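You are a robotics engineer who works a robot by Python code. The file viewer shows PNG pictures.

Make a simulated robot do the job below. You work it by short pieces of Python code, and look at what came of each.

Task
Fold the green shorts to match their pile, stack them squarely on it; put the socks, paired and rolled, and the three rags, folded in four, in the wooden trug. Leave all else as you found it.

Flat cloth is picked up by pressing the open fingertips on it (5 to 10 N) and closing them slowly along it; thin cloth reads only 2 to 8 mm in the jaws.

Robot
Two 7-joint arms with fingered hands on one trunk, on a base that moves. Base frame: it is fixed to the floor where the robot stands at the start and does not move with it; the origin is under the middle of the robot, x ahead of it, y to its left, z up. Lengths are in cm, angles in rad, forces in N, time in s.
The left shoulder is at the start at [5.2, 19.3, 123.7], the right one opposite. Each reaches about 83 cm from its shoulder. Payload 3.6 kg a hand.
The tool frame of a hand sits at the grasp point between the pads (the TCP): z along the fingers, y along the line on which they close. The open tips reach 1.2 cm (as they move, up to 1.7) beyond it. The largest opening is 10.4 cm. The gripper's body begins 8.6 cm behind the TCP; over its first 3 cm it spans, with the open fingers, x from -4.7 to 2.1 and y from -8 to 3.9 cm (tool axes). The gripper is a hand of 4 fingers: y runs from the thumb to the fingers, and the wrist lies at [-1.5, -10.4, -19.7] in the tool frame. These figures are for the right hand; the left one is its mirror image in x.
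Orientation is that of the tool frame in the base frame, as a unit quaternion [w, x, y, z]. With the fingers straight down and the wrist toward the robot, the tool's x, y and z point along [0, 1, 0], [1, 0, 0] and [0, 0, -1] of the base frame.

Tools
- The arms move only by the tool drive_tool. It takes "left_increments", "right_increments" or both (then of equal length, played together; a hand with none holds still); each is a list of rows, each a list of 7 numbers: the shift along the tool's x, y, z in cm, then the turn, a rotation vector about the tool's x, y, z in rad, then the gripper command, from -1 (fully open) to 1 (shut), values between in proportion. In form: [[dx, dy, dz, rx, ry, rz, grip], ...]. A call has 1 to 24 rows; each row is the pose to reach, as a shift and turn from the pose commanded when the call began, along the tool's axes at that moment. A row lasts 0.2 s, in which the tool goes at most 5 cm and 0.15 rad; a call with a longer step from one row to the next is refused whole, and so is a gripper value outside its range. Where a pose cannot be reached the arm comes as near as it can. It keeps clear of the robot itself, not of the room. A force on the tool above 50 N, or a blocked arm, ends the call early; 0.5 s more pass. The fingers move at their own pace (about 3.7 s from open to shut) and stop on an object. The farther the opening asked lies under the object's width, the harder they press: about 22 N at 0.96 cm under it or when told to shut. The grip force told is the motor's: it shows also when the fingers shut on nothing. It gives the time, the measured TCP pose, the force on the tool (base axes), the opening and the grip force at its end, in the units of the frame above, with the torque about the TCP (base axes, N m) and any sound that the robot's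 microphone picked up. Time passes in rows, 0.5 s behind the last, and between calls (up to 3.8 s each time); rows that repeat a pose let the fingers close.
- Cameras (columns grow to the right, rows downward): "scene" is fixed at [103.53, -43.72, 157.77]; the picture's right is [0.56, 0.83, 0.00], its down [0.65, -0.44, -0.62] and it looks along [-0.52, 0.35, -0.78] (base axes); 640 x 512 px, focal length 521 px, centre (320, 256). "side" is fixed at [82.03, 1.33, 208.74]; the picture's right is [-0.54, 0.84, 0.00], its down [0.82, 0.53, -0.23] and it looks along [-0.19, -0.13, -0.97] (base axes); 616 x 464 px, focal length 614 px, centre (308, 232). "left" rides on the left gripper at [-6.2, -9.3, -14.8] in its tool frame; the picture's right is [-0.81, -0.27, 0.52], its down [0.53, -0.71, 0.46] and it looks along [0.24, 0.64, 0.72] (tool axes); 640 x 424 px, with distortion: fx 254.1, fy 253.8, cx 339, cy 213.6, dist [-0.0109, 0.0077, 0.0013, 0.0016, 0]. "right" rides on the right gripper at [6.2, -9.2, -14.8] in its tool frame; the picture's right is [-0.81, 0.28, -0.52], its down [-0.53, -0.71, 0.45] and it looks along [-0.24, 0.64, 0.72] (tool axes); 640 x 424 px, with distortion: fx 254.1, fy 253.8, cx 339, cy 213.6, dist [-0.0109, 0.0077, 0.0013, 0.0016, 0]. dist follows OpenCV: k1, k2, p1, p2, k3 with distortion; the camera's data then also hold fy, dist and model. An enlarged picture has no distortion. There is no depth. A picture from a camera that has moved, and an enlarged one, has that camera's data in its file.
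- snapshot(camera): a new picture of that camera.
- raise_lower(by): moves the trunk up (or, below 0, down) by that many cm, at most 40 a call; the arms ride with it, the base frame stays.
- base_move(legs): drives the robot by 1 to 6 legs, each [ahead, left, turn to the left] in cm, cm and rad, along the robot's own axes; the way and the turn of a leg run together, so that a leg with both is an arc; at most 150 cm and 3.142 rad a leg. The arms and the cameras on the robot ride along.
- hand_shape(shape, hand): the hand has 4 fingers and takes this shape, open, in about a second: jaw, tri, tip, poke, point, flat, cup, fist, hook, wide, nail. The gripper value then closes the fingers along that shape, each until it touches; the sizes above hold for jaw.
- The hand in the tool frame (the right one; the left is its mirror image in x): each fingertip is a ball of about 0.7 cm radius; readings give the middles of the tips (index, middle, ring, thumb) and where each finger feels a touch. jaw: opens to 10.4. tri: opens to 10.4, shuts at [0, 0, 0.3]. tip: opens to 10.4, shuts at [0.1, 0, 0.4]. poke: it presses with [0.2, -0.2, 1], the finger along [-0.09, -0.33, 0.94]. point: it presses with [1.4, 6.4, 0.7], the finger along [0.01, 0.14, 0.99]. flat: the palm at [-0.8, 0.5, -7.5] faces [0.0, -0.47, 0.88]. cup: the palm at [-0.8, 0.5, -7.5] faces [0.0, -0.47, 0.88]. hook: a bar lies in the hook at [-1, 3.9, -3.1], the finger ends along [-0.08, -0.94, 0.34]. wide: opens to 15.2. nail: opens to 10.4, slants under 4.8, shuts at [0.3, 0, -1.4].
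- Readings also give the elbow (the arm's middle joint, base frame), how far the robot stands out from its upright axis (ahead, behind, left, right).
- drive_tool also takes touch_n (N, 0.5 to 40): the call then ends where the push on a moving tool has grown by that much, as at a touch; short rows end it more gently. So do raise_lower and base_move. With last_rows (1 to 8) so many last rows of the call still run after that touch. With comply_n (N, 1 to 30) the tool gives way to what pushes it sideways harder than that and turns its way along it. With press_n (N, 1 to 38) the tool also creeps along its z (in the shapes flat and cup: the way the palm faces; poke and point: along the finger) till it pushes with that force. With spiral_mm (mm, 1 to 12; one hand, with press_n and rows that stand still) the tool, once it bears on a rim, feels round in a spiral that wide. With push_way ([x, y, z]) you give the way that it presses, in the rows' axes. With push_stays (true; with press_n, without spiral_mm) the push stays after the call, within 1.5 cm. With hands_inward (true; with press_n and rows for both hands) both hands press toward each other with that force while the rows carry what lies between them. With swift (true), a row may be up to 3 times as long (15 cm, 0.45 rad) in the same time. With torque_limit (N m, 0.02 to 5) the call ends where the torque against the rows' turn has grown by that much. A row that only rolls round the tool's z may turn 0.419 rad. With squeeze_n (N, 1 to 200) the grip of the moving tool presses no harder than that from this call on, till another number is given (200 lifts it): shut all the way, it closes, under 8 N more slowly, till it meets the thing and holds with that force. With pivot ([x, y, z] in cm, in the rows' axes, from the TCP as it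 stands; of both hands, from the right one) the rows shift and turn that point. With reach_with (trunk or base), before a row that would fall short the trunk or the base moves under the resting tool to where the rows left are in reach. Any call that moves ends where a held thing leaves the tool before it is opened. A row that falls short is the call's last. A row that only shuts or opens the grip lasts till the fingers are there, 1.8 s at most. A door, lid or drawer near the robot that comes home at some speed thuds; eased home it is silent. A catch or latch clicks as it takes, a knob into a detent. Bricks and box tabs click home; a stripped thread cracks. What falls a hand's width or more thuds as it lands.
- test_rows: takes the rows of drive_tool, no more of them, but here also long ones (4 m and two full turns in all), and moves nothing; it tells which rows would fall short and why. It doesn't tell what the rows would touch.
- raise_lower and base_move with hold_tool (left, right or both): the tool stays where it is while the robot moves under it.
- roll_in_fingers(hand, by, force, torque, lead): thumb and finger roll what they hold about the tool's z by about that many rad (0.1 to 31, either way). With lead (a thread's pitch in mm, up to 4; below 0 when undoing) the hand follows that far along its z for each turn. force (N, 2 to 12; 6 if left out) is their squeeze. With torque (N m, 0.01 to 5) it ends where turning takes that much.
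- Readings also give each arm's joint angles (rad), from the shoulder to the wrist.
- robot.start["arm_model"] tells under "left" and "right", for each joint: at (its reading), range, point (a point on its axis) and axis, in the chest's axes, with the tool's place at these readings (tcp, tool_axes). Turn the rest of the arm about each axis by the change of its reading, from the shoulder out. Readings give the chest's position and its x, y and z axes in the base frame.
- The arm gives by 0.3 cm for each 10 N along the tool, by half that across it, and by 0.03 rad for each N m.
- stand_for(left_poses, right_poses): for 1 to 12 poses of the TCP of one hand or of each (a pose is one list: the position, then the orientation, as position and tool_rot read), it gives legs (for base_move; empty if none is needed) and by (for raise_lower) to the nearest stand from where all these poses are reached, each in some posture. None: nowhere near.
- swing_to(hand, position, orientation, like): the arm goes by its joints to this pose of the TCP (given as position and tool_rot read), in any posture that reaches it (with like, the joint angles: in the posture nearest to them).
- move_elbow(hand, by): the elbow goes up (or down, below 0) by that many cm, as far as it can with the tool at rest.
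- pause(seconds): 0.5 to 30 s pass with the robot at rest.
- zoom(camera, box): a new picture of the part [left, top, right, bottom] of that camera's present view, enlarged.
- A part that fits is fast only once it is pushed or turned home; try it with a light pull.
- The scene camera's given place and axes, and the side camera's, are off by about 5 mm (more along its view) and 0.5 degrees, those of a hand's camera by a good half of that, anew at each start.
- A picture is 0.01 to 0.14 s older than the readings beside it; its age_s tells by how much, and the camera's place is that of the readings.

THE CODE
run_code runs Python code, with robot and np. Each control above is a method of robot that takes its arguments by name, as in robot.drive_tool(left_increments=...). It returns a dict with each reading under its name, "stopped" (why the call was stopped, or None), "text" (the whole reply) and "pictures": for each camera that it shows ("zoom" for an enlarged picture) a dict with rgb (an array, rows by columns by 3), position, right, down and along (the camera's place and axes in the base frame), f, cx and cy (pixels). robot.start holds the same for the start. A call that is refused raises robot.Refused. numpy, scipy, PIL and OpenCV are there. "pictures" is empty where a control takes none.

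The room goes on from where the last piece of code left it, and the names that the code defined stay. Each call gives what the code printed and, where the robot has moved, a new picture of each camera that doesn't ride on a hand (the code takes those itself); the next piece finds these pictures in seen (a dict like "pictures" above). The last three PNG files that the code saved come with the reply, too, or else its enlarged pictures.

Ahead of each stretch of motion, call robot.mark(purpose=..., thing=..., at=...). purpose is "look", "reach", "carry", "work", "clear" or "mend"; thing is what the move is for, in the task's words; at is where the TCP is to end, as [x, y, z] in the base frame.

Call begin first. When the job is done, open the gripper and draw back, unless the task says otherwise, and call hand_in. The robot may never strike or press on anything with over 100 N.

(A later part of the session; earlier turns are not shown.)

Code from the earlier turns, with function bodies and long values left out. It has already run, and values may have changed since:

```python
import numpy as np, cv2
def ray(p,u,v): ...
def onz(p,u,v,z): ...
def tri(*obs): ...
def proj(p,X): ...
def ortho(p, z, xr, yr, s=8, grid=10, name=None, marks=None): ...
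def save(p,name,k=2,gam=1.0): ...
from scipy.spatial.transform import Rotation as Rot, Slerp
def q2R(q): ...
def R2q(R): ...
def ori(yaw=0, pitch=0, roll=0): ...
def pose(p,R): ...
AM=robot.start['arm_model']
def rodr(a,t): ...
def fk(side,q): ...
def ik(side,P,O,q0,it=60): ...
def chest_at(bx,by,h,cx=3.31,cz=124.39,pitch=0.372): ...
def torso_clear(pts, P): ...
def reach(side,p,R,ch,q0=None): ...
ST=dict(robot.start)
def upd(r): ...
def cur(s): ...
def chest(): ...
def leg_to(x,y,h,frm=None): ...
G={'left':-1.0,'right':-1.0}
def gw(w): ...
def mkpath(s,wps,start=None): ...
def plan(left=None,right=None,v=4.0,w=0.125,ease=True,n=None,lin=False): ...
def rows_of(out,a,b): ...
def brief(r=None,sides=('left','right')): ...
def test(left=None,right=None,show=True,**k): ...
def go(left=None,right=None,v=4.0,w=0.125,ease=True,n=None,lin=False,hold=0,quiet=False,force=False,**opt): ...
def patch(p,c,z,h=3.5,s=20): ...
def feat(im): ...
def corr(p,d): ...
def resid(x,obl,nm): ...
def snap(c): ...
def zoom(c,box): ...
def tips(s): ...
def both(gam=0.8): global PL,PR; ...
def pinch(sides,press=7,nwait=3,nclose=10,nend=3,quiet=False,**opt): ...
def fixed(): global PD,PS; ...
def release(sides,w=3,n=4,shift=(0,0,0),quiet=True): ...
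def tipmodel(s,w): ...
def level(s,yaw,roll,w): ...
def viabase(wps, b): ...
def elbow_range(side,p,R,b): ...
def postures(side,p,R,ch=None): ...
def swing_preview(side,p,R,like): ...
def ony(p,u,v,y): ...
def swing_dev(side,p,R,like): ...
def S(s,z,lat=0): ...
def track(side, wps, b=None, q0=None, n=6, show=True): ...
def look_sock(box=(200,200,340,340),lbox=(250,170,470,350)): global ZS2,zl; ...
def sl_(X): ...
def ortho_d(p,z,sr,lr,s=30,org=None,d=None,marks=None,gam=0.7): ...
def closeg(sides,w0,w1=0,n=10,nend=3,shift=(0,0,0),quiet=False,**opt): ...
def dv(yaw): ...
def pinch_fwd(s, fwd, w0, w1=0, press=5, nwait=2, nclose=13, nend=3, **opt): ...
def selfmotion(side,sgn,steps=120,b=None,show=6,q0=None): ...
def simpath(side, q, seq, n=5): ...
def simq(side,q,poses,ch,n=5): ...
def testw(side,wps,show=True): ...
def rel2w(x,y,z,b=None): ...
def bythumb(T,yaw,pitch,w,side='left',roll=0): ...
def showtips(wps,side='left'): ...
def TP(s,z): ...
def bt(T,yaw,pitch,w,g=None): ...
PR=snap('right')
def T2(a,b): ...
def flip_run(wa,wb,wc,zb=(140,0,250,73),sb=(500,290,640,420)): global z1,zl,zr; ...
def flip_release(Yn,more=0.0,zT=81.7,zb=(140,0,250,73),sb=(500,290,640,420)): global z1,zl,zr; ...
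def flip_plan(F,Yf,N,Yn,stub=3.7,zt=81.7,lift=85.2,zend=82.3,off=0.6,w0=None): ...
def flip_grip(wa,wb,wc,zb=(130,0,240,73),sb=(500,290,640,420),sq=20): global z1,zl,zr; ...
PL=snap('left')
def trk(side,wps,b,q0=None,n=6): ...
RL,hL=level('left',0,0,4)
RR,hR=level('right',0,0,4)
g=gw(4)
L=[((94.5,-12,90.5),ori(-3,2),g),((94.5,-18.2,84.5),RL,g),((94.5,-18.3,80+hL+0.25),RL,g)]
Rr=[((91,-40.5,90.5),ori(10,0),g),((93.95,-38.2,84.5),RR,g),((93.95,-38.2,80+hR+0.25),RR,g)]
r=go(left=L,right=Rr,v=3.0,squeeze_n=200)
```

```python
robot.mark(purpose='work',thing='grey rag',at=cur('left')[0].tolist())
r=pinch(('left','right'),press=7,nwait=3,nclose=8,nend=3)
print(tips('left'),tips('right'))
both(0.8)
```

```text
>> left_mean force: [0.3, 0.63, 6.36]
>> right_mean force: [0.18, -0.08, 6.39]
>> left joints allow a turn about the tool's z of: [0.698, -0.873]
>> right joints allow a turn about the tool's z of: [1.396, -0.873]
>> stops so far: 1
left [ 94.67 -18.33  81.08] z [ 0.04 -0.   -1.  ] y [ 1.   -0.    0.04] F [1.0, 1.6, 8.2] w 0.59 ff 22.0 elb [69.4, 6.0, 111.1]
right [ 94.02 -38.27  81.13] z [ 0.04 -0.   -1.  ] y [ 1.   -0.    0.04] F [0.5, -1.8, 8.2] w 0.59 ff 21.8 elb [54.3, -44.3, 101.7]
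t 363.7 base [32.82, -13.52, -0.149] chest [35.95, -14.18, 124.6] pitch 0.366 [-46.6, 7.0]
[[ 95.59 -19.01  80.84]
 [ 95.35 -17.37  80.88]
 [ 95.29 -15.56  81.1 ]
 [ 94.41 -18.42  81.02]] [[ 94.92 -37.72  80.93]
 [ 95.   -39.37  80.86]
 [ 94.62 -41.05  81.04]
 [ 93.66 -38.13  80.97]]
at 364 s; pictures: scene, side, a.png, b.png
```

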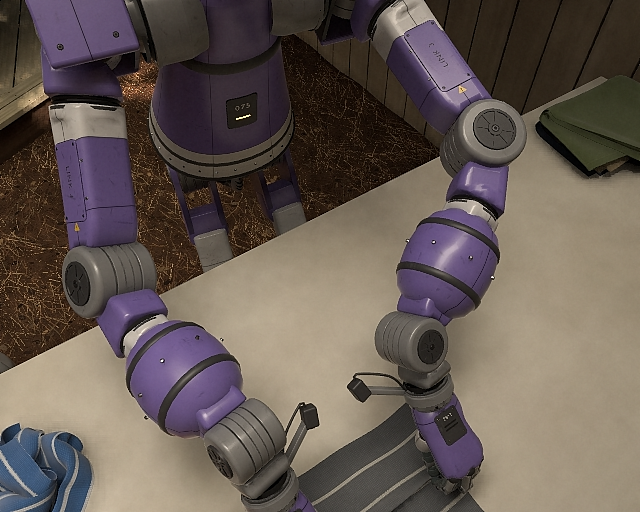

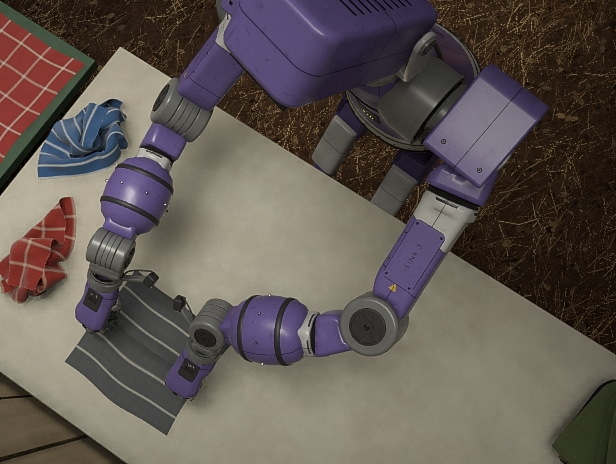

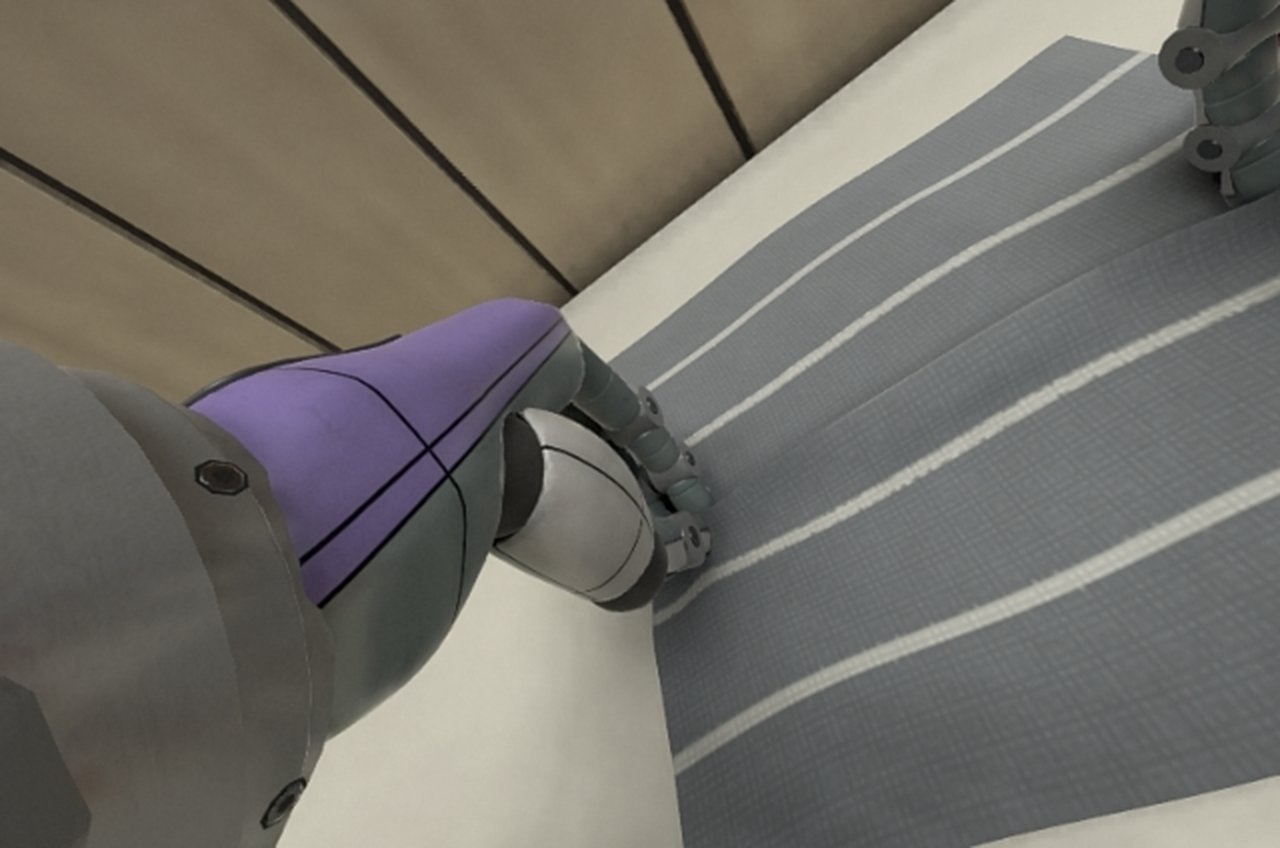

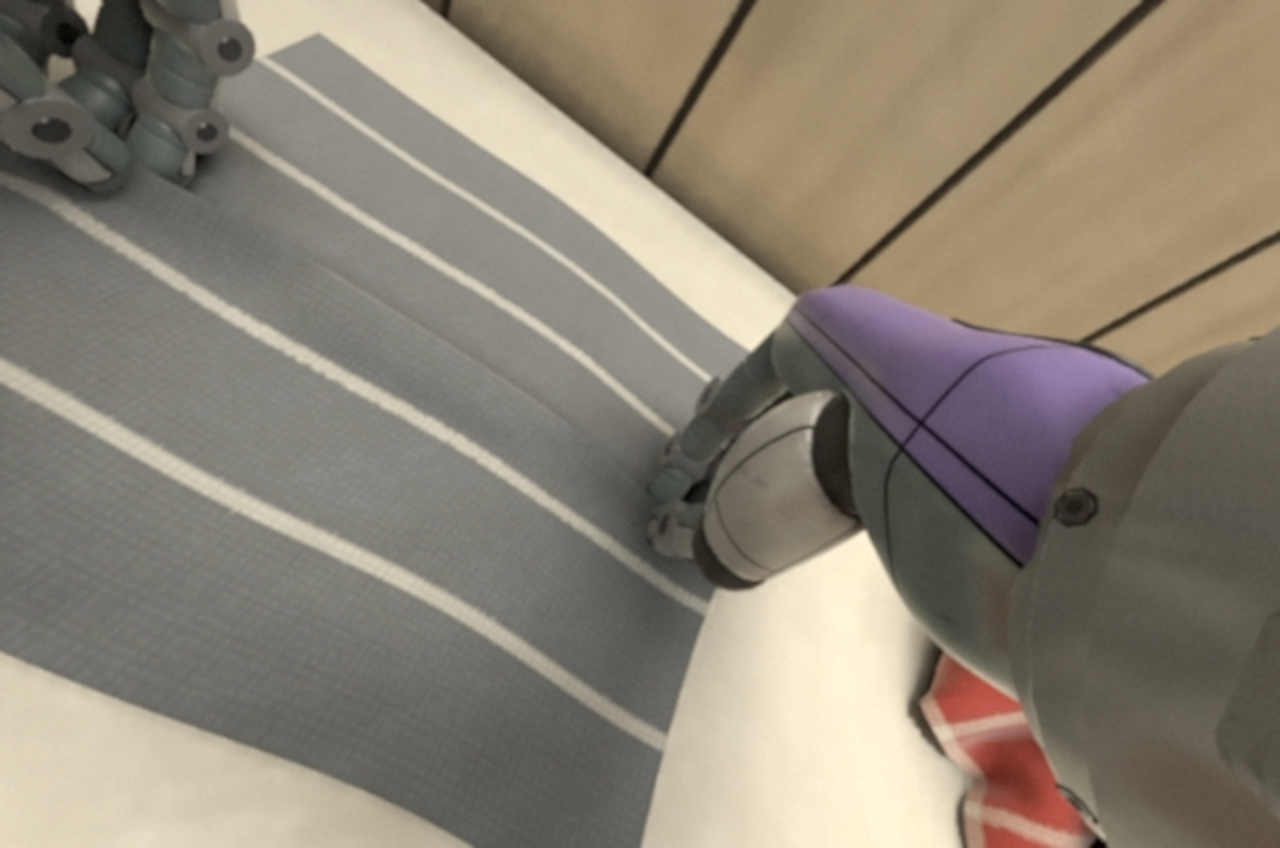

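```python
Za=zoom('right',[0,20,150,130]);save(Za,'a.png',1.6,0.6)
Zb=zoom('left',[300,200,420,320]);save(Zb,'b.png',1.6,0.6)
Zc=zoom('scene',[370,420,490,512]);save(Zc,'c.png',1.5,0.6)
print(ST['text'] if 'text' in ST else '')
```

```text
time_s: 0.0
left_position: [47.49, 13.17, 100.93]
left_tool_rot: [-0.001, 0.707, 0.707, -0.001]
left_wrist_force: [0.0, 0.0, 0.0]
left_wrist_torque: [0.0, 0.0, 0.0]
left_grip_width: 10.37
left_finger_force: 0.1
left_shape: jaw
left_fingertips: [[-0.59, 5.76, 0.35], [1.1, 5.9, 0.46], [2.72, 5.97, 0.09], [-0.01, -5.96, 0.16]]
left_joint angles: [1.274, 0.752, -0.895, 2.204, 0.665, -1.703, 1.058]
left_elbow: [25.4, 38.9, 110.0]
right_position: [38.69, -16.4, 94.37]
right_tool_rot: [0.0, 0.707, 0.707, 0.0]
right_wrist_force: [0.0, 0.0, 0.0]
right_wrist_torque: [0.0, 0.0, 0.0]
right_grip_width: 10.37
right_finger_force: 0.2
right_shape: jaw
right_fingertips: [[0.66, 5.83, 0.25], [-1.08, 5.93, 0.41], [-2.81, 5.91, 0.05], [-0.01, -5.88, 0.19]]
right_joint angles: [0.463, 0.394, -0.253, 2.484, 0.19, -1.833, 0.478]
right_elbow: [10.6, -30.6, 94.9]
trunk travel left (down, up): [-46.4, 7.2]
robot x, y, heading: [0.03, 0.11, -0.001]
stands out: [55.0, 26.0, 46.0, 37.0]
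chest position: [3.31, -0.0, 124.39]
chest axes: [[0.9315, 0.0, -0.3637], [0.0, 1.0, 0.0], [0.3637, 0.0, 0.9315]]
at 364 s; pictures: a.png, b.png, c.png
```

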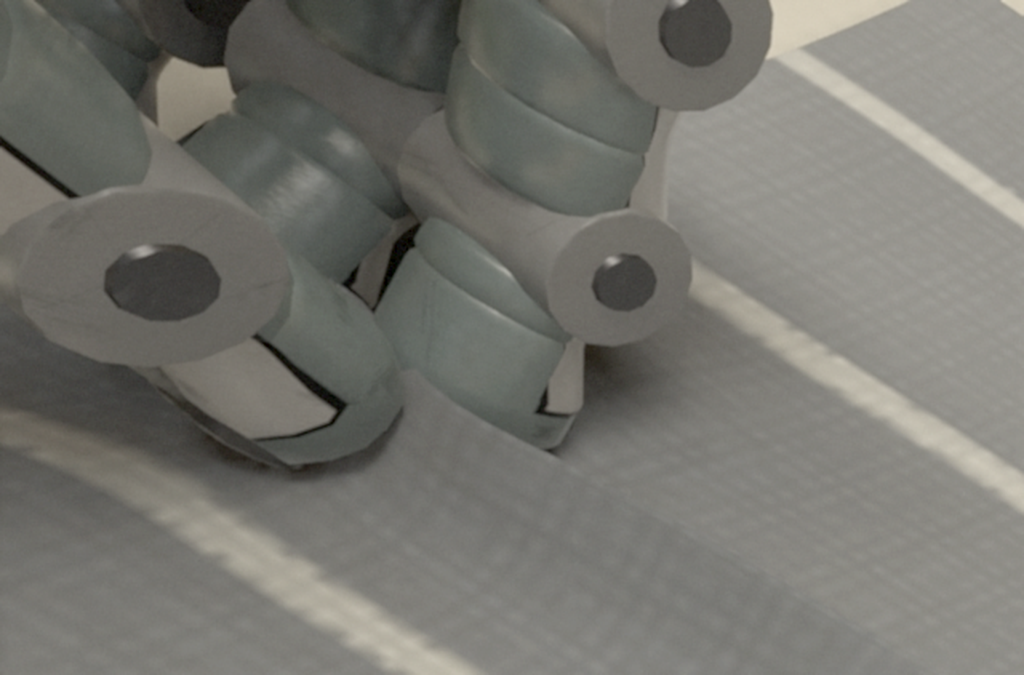

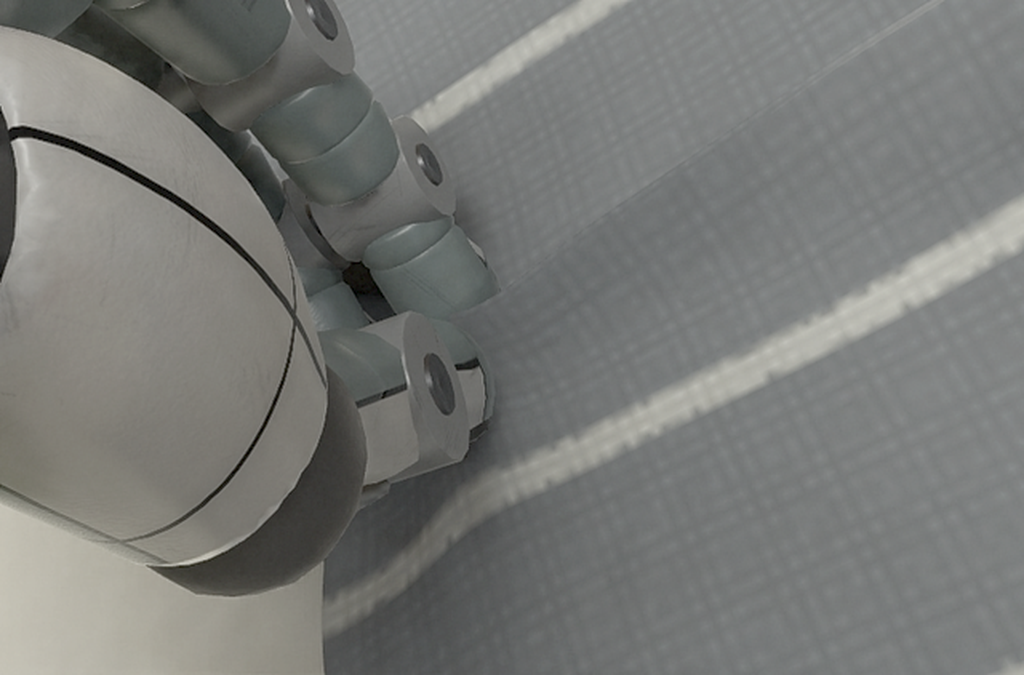

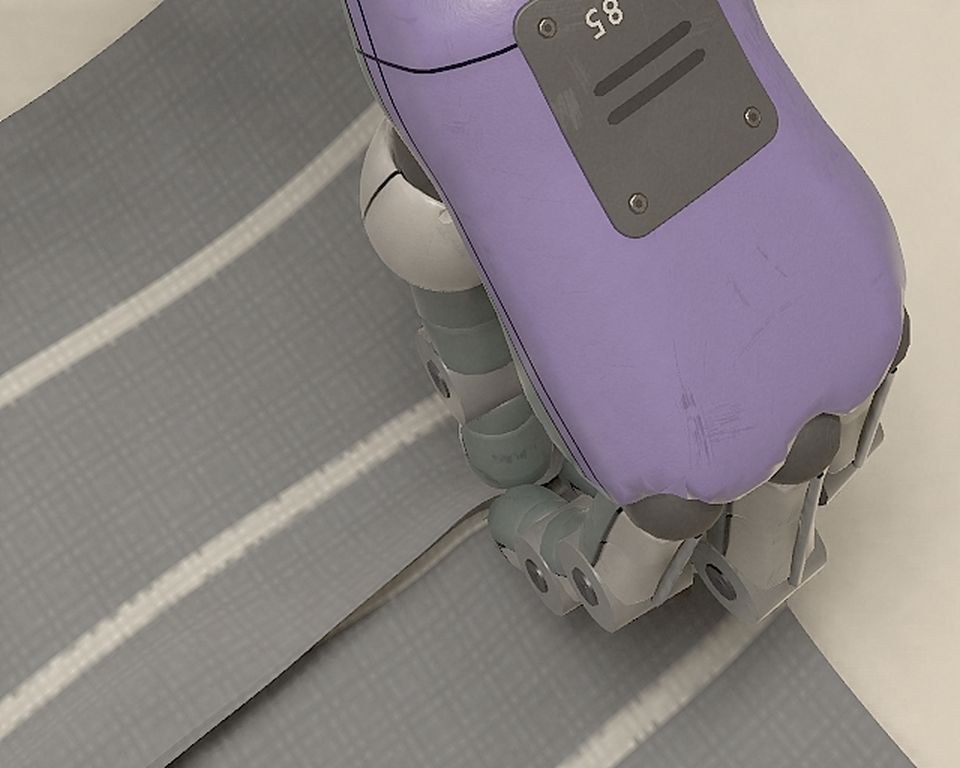

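```python
a=ortho(PL,80.15,(80,110),(-44,-12),s=21,grid=2); b=ortho(PR,80.15,(80,110),(-44,-12),s=21,grid=2)
save(np.hstack([a,b]),'a.png',1,0.7)
Zd=zoom('side',[55,250,255,445]); ortho(Zd,80.1,(75,113),(-47,-9),s=22,grid=2,name='b.png')
```

```text
at 364 s; pictures: a.png, b.png
```

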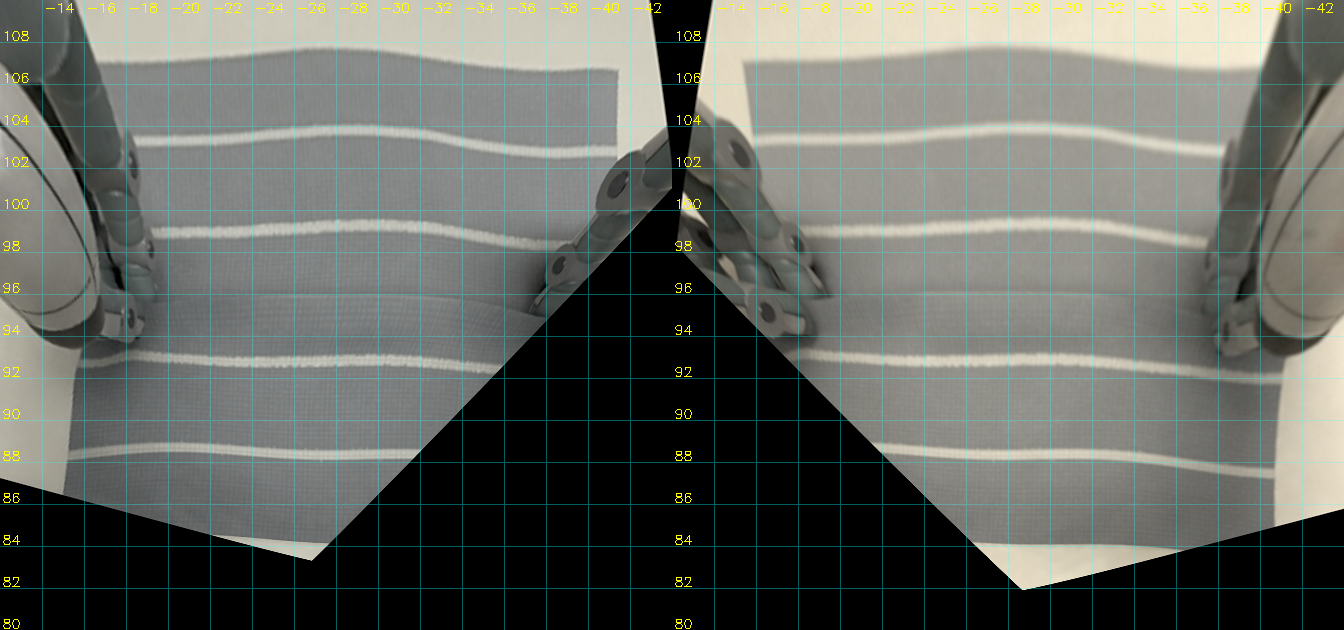

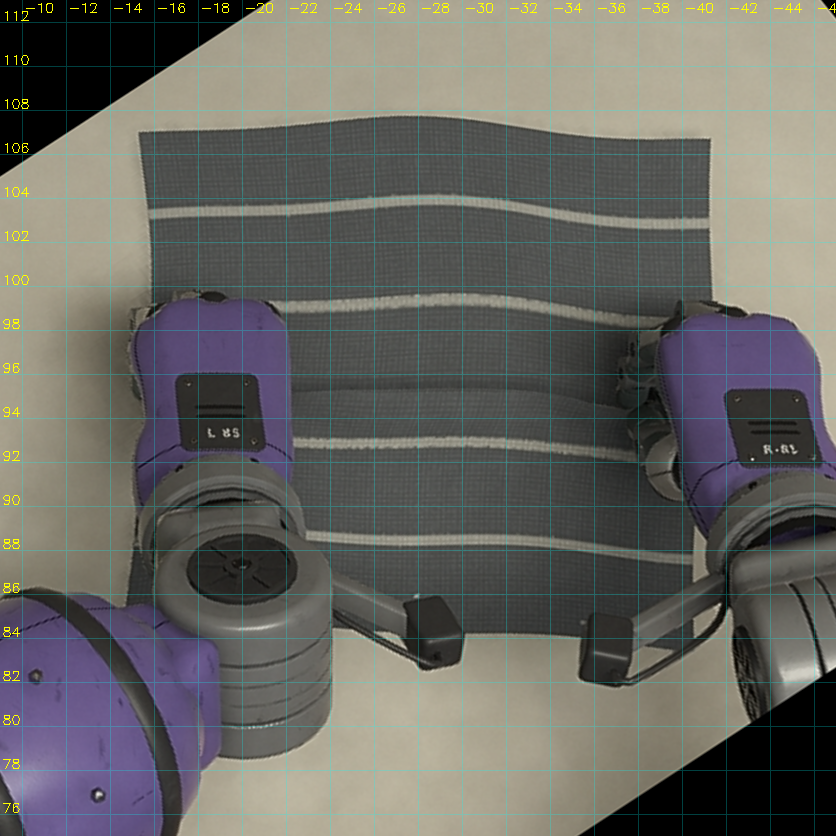

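```python
robot.mark(purpose='mend',thing='grey rag',at=(cur('left')[0]+[0.6,0,0]).tolist())
kw={}
for s in ('left','right'):
    p,R=cur(s); d=R.inv().apply([0.6,0,0.05])
    kw[s+'_increments']=[[*(d*f).tolist(),0,0,0,gw(2.3)] for f in (0.1,0.4,0.7,1,1)]
r=upd(robot.drive_tool(**kw)); G['left']=G['right']=gw(2.3); brief(r); print(tips('left'),tips('right'))
both(0.8)
a=ortho(PL,80.15,(80,110),(-44,-12),s=21,grid=2); b=ortho(PR,80.15,(80,110),(-44,-12),s=21,grid=2)
save(np.hstack([a,b]),'c.png',1,0.7)
```

```text
>> left_touch: [-, -, -, [-0.45, -1.16, 1.07]]
>> left joints allow a turn about the tool's z of: [0.698, -0.873]
>> right joints allow a turn about the tool's z of: [1.222, -0.873]
>> stops so far: 1
left [ 95.25 -18.37  81.07] z [ 0.03 -0.   -1.  ] y [ 1.   -0.    0.03] F [0.4, 0.3, 5.9] w 1.76 ff 1.7 elb [69.4, 5.6, 111.0]
right [ 94.62 -38.23  81.09] z [ 0.03 -0.   -1.  ] y [ 1.   -0.    0.03] F [0.5, 0.0, 6.1] w 2.12 ff 1.3 elb [55.0, -43.9, 102.1]
t 366.7 base [32.82, -13.52, -0.149] chest [35.99, -14.2, 124.59] pitch 0.367 [-46.6, 7.1]
[[ 96.75 -18.93  80.86]
 [ 96.66 -17.28  80.83]
 [ 96.6  -15.5   81.07]
 [ 94.21 -18.5   80.97]] [[ 96.11 -37.58  80.84]
 [ 96.15 -39.34  80.84]
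 [ 95.91 -40.98  81.15]
 [ 93.55 -38.09  80.92]]
at 367 s; pictures: scene, side, a.png, b.png, c.png
```

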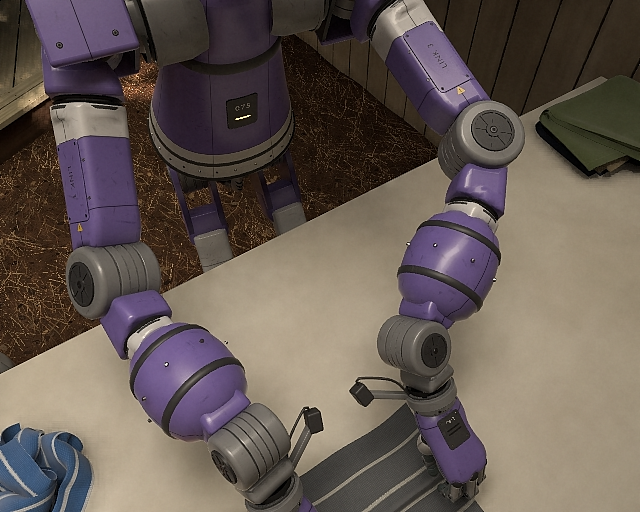

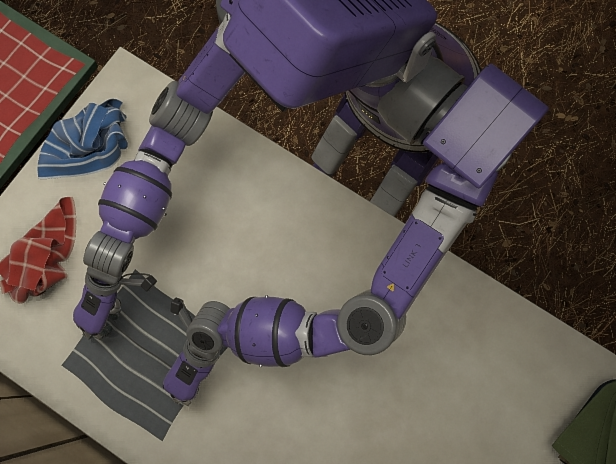

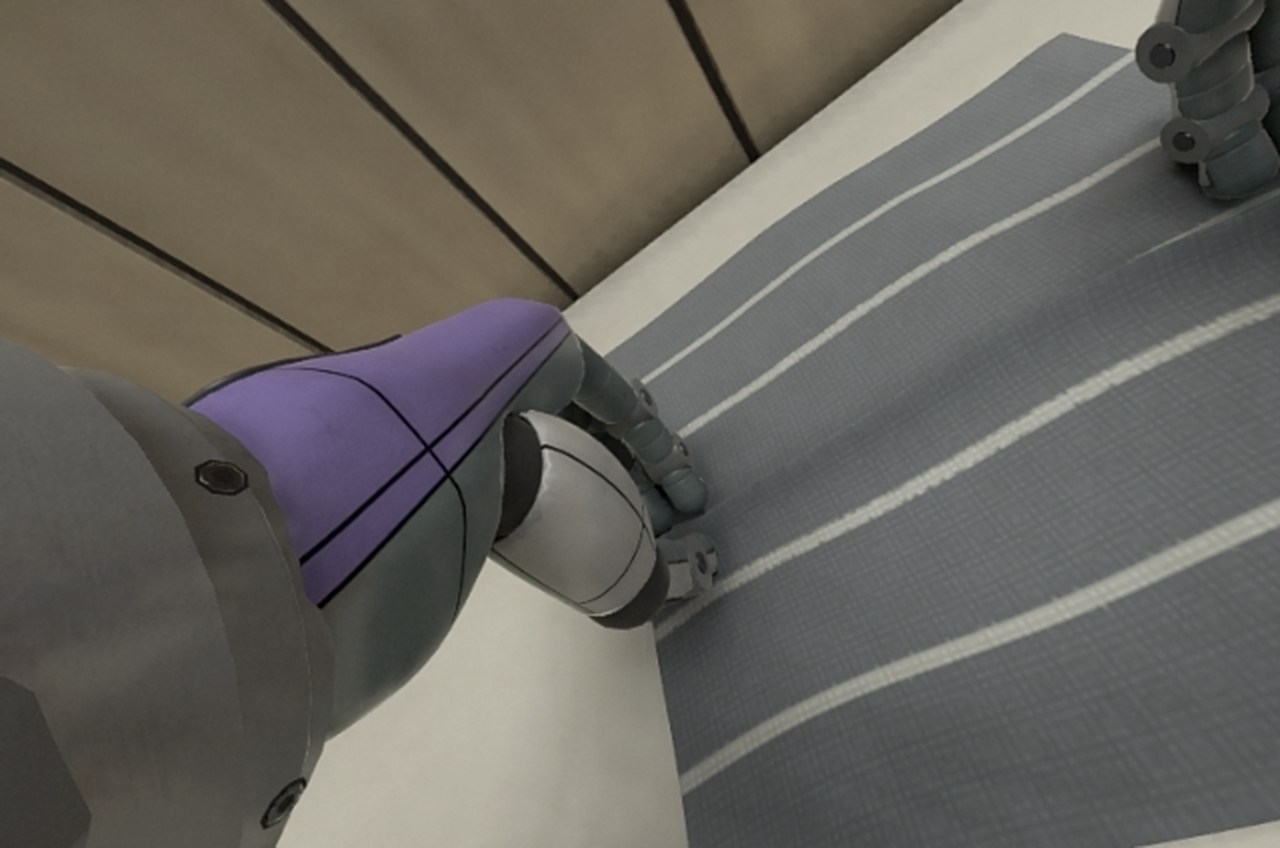

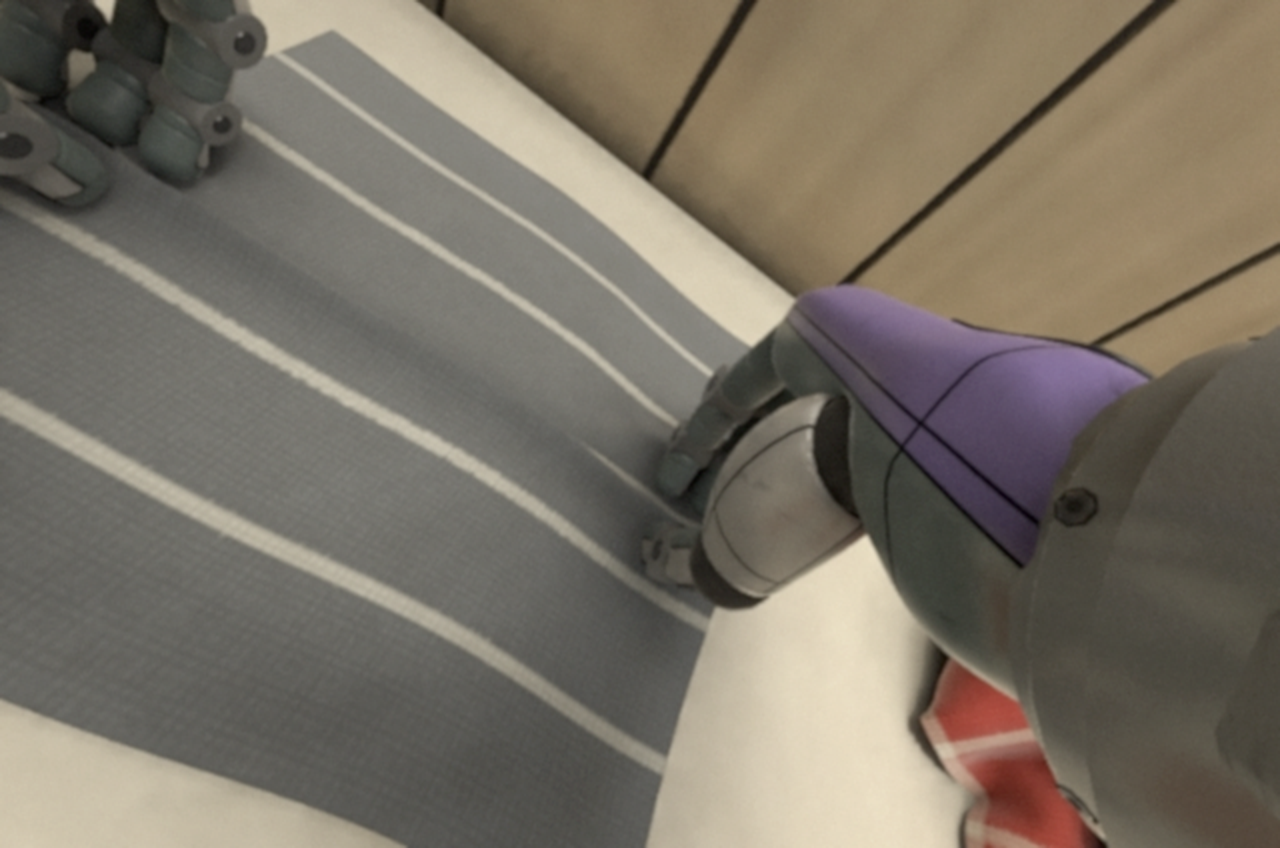

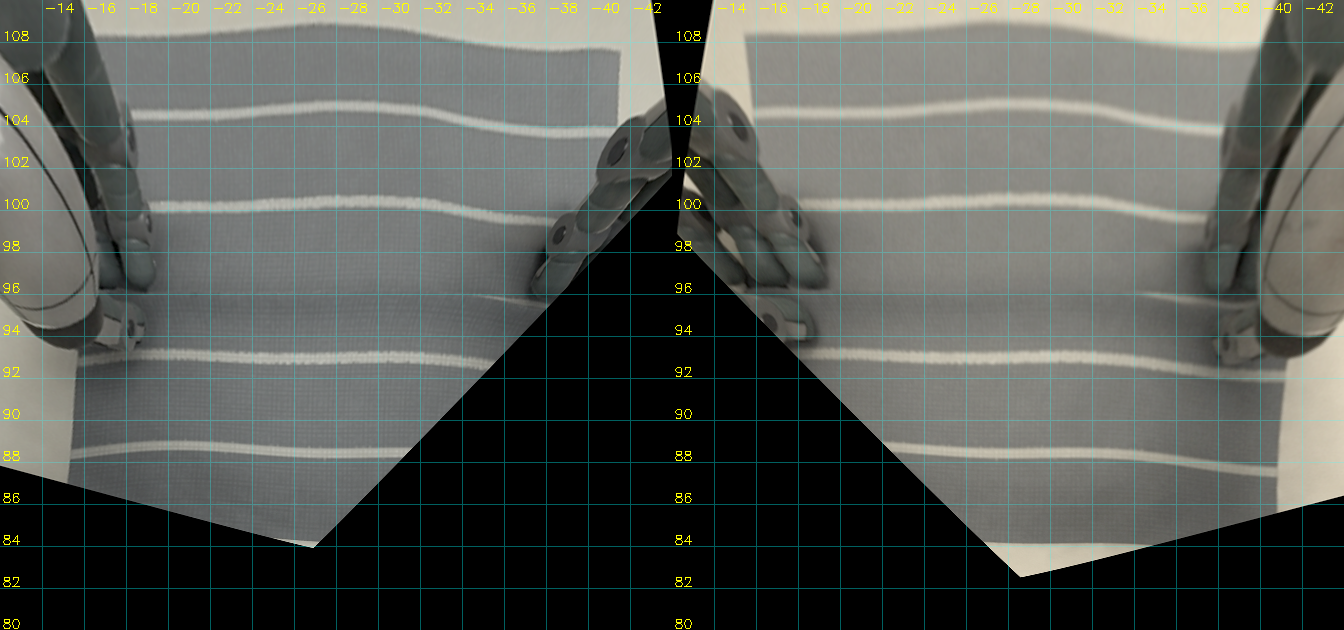

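```python
def pinch_fwd2(sides,fwd,w0,w1=0,press=7,nwait=2,nclose=9,nend=3,quiet=False,**opt):
    kw={}
    for s in sides:
        p,R=cur(s); y=R.apply([0,1,0]); y[2]=0; y/=np.linalg.norm(y); dd=R.inv().apply(y*fwd)
        fr=[0]*nwait+list(np.arange(1,nclose+1)/nclose)+[1]*nend
        kw[s+'_increments']=[[*(dd*f).tolist(),0,0,0,gw(w0+(w1-w0)*f)] for f in fr]
    r=upd(robot.drive_tool(**kw,press_n=press,**opt))
    for s in sides: G[s]=gw(w1)
    if not quiet: brief(r,sides)
    return r
pl,pr=cur('left')[0],cur('right')[0]; R0=ori(0,0.3); g=gw(3.2); g0=G['left']
L=[(pl+[0,0,0.7],RL,g0),((96.3,-18.3,81.9),R0,g),((96.3,-18.3,81.3),R0,g)]
Rr=[(pr+[0,0,0.7],RR,g0),((95.8,-38.2,81.9),R0,g),((95.8,-38.2,81.3),R0,g)]
r=go(left=L,right=Rr,n=6,ease=False,lin=True,quiet=True); print(tips('left'),tips('right'))
both(0.8)
a=ortho(PL,80.15,(80,110),(-44,-12),s=21,grid=2); b=ortho(PR,80.15,(80,110),(-44,-12),s=21,grid=2)
save(np.hstack([a,b]),'c.png',1,0.7)
```

```text
[[ 98.64 -18.88  80.79]
 [ 98.56 -17.15  80.84]
 [ 98.59 -15.38  81.21]
 [ 93.99 -18.29  80.92]] [[ 98.18 -37.62  80.85]
 [ 98.14 -39.28  80.94]
 [ 98.19 -41.03  81.19]
 [ 93.37 -38.19  80.89]]
at 369 s; pictures: scene, side, a.png, b.png, c.png
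```

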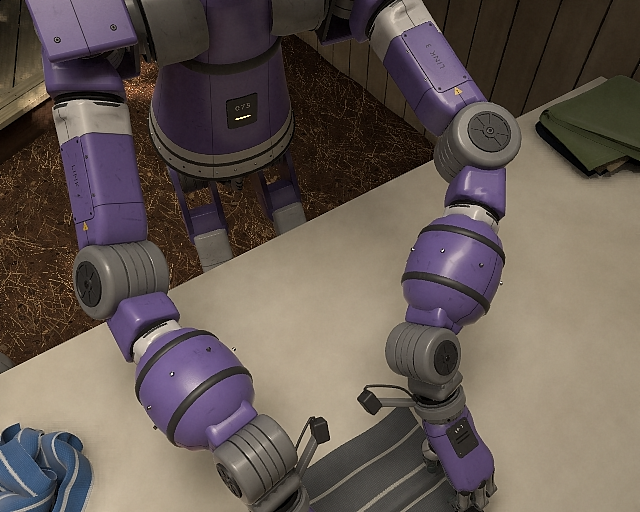

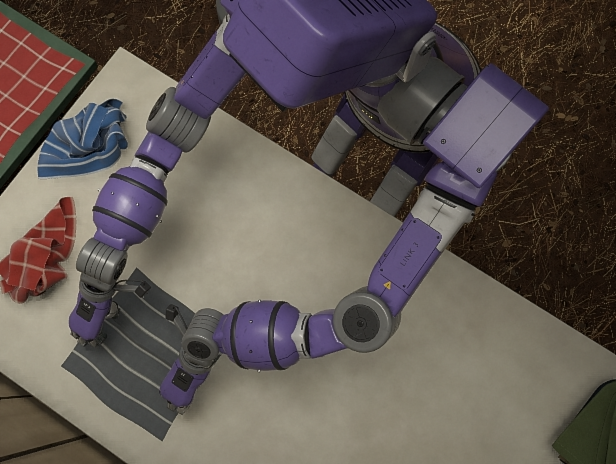

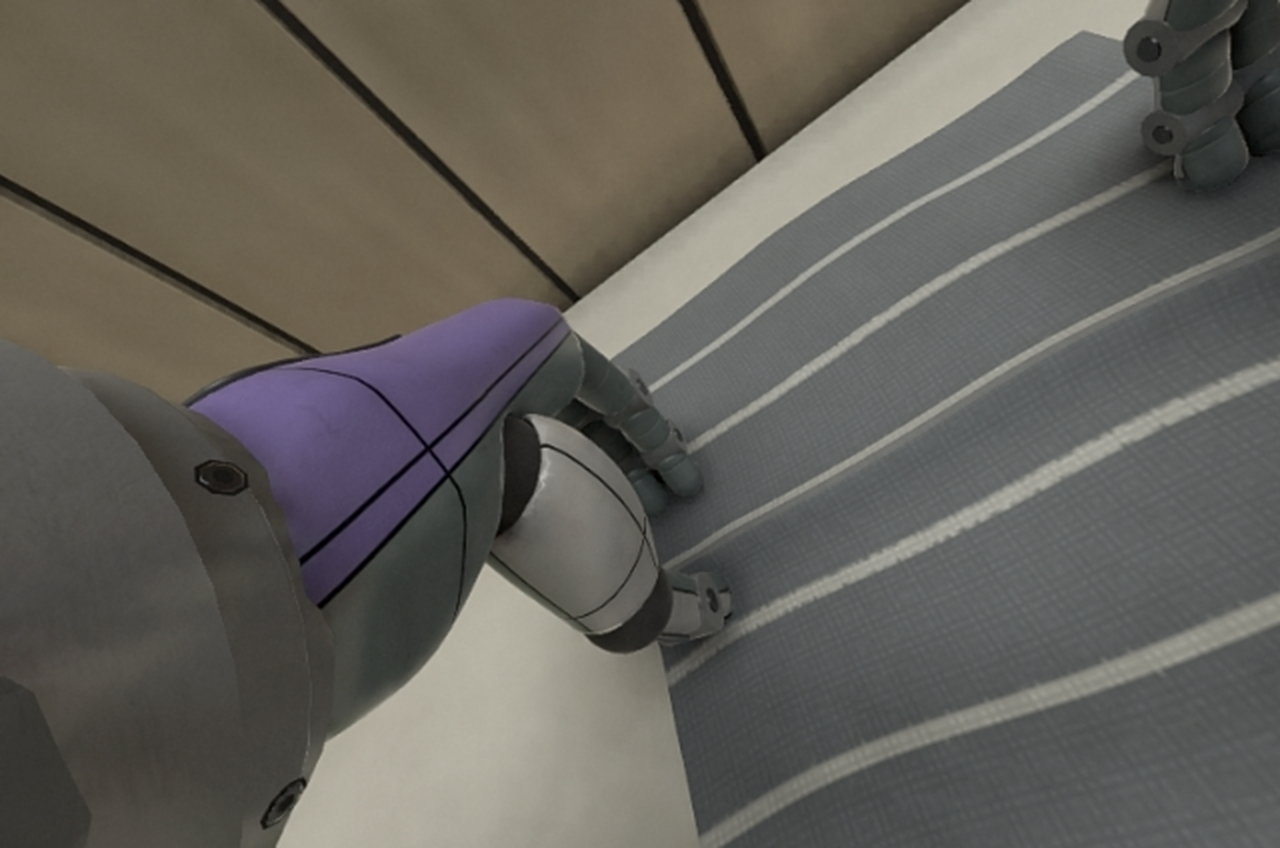

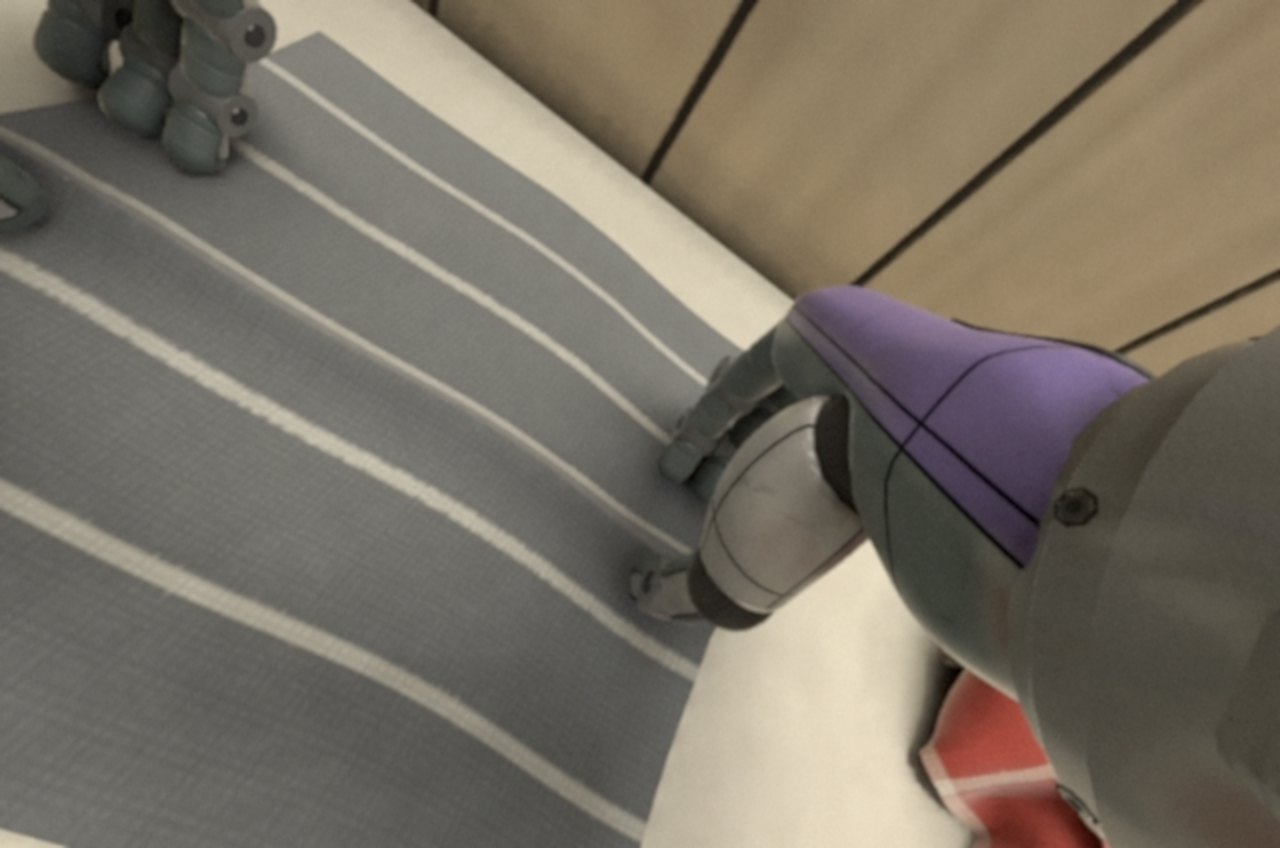

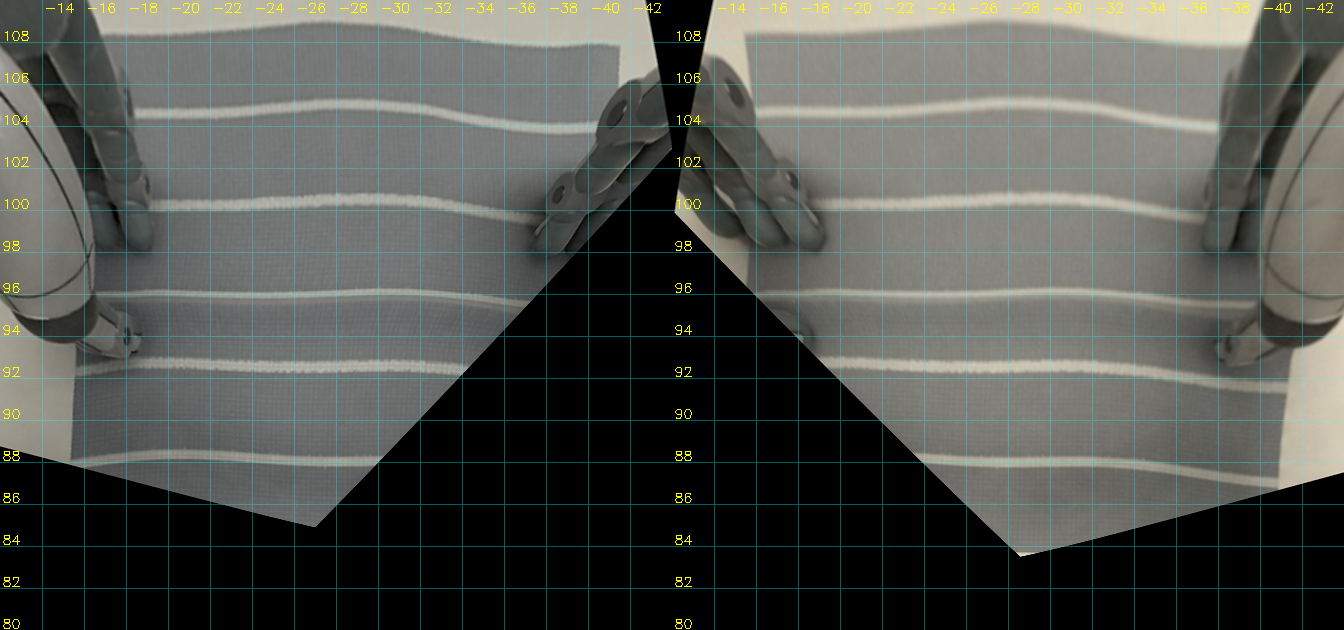

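```python
robot.mark(purpose='work',thing='grey rag',at=(cur('left')[0]+[1.6,0,0]).tolist())
r=pinch_fwd2(('left','right'),1.6,3.2,press=7,nwait=2,nclose=8,nend=3)
print(tips('left'),tips('right'))
both(0.8)
a=ortho(PL,80.15,(80,110),(-44,-12),s=21,grid=2); b=ortho(PR,80.15,(80,110),(-44,-12),s=21,grid=2)
save(np.hstack([a,b]),'c.png',1,0.7)
```

```text
>> left_mean force: [-0.82, 0.02, 9.71]
>> right_mean force: [-1.69, -0.17, 8.02]
>> left joints allow a turn about the tool's z of: [0.524, -0.524]
>> right joints allow a turn about the tool's z of: [0.873, -0.524]
>> stops so far: 1
left [ 97.86 -18.35  81.2 ] z [ 0. -0. -1.] y [1. 0. 0.] F [1.3, -0.2, 5.7] w 0.0 ff 22.8 elb [69.5, 3.3, 111.2]
right [ 97.43 -38.09  81.15] z [ 0.01  0.   -1.  ] y [1.   0.   0.01] F [-1.7, -0.6, 8.8] w 0.95 ff 22.0 elb [58.3, -41.8, 104.6]
t 371.9 base [32.82, -13.52, -0.149] chest [35.94, -14.19, 124.59] pitch 0.367 [-46.6, 7.1]
[[ 98.22 -18.93  80.75]
 [ 97.96 -17.26  80.84]
 [ 97.86 -15.57  81.08]
 [ 97.78 -18.25  80.94]] [[ 98.65 -37.49  80.81]
 [ 98.49 -39.16  80.85]
 [ 98.25 -40.81  81.14]
 [ 97.24 -37.89  81.24]]
at 372 s; pictures: scene, side, a.png, b.png, c.png
```

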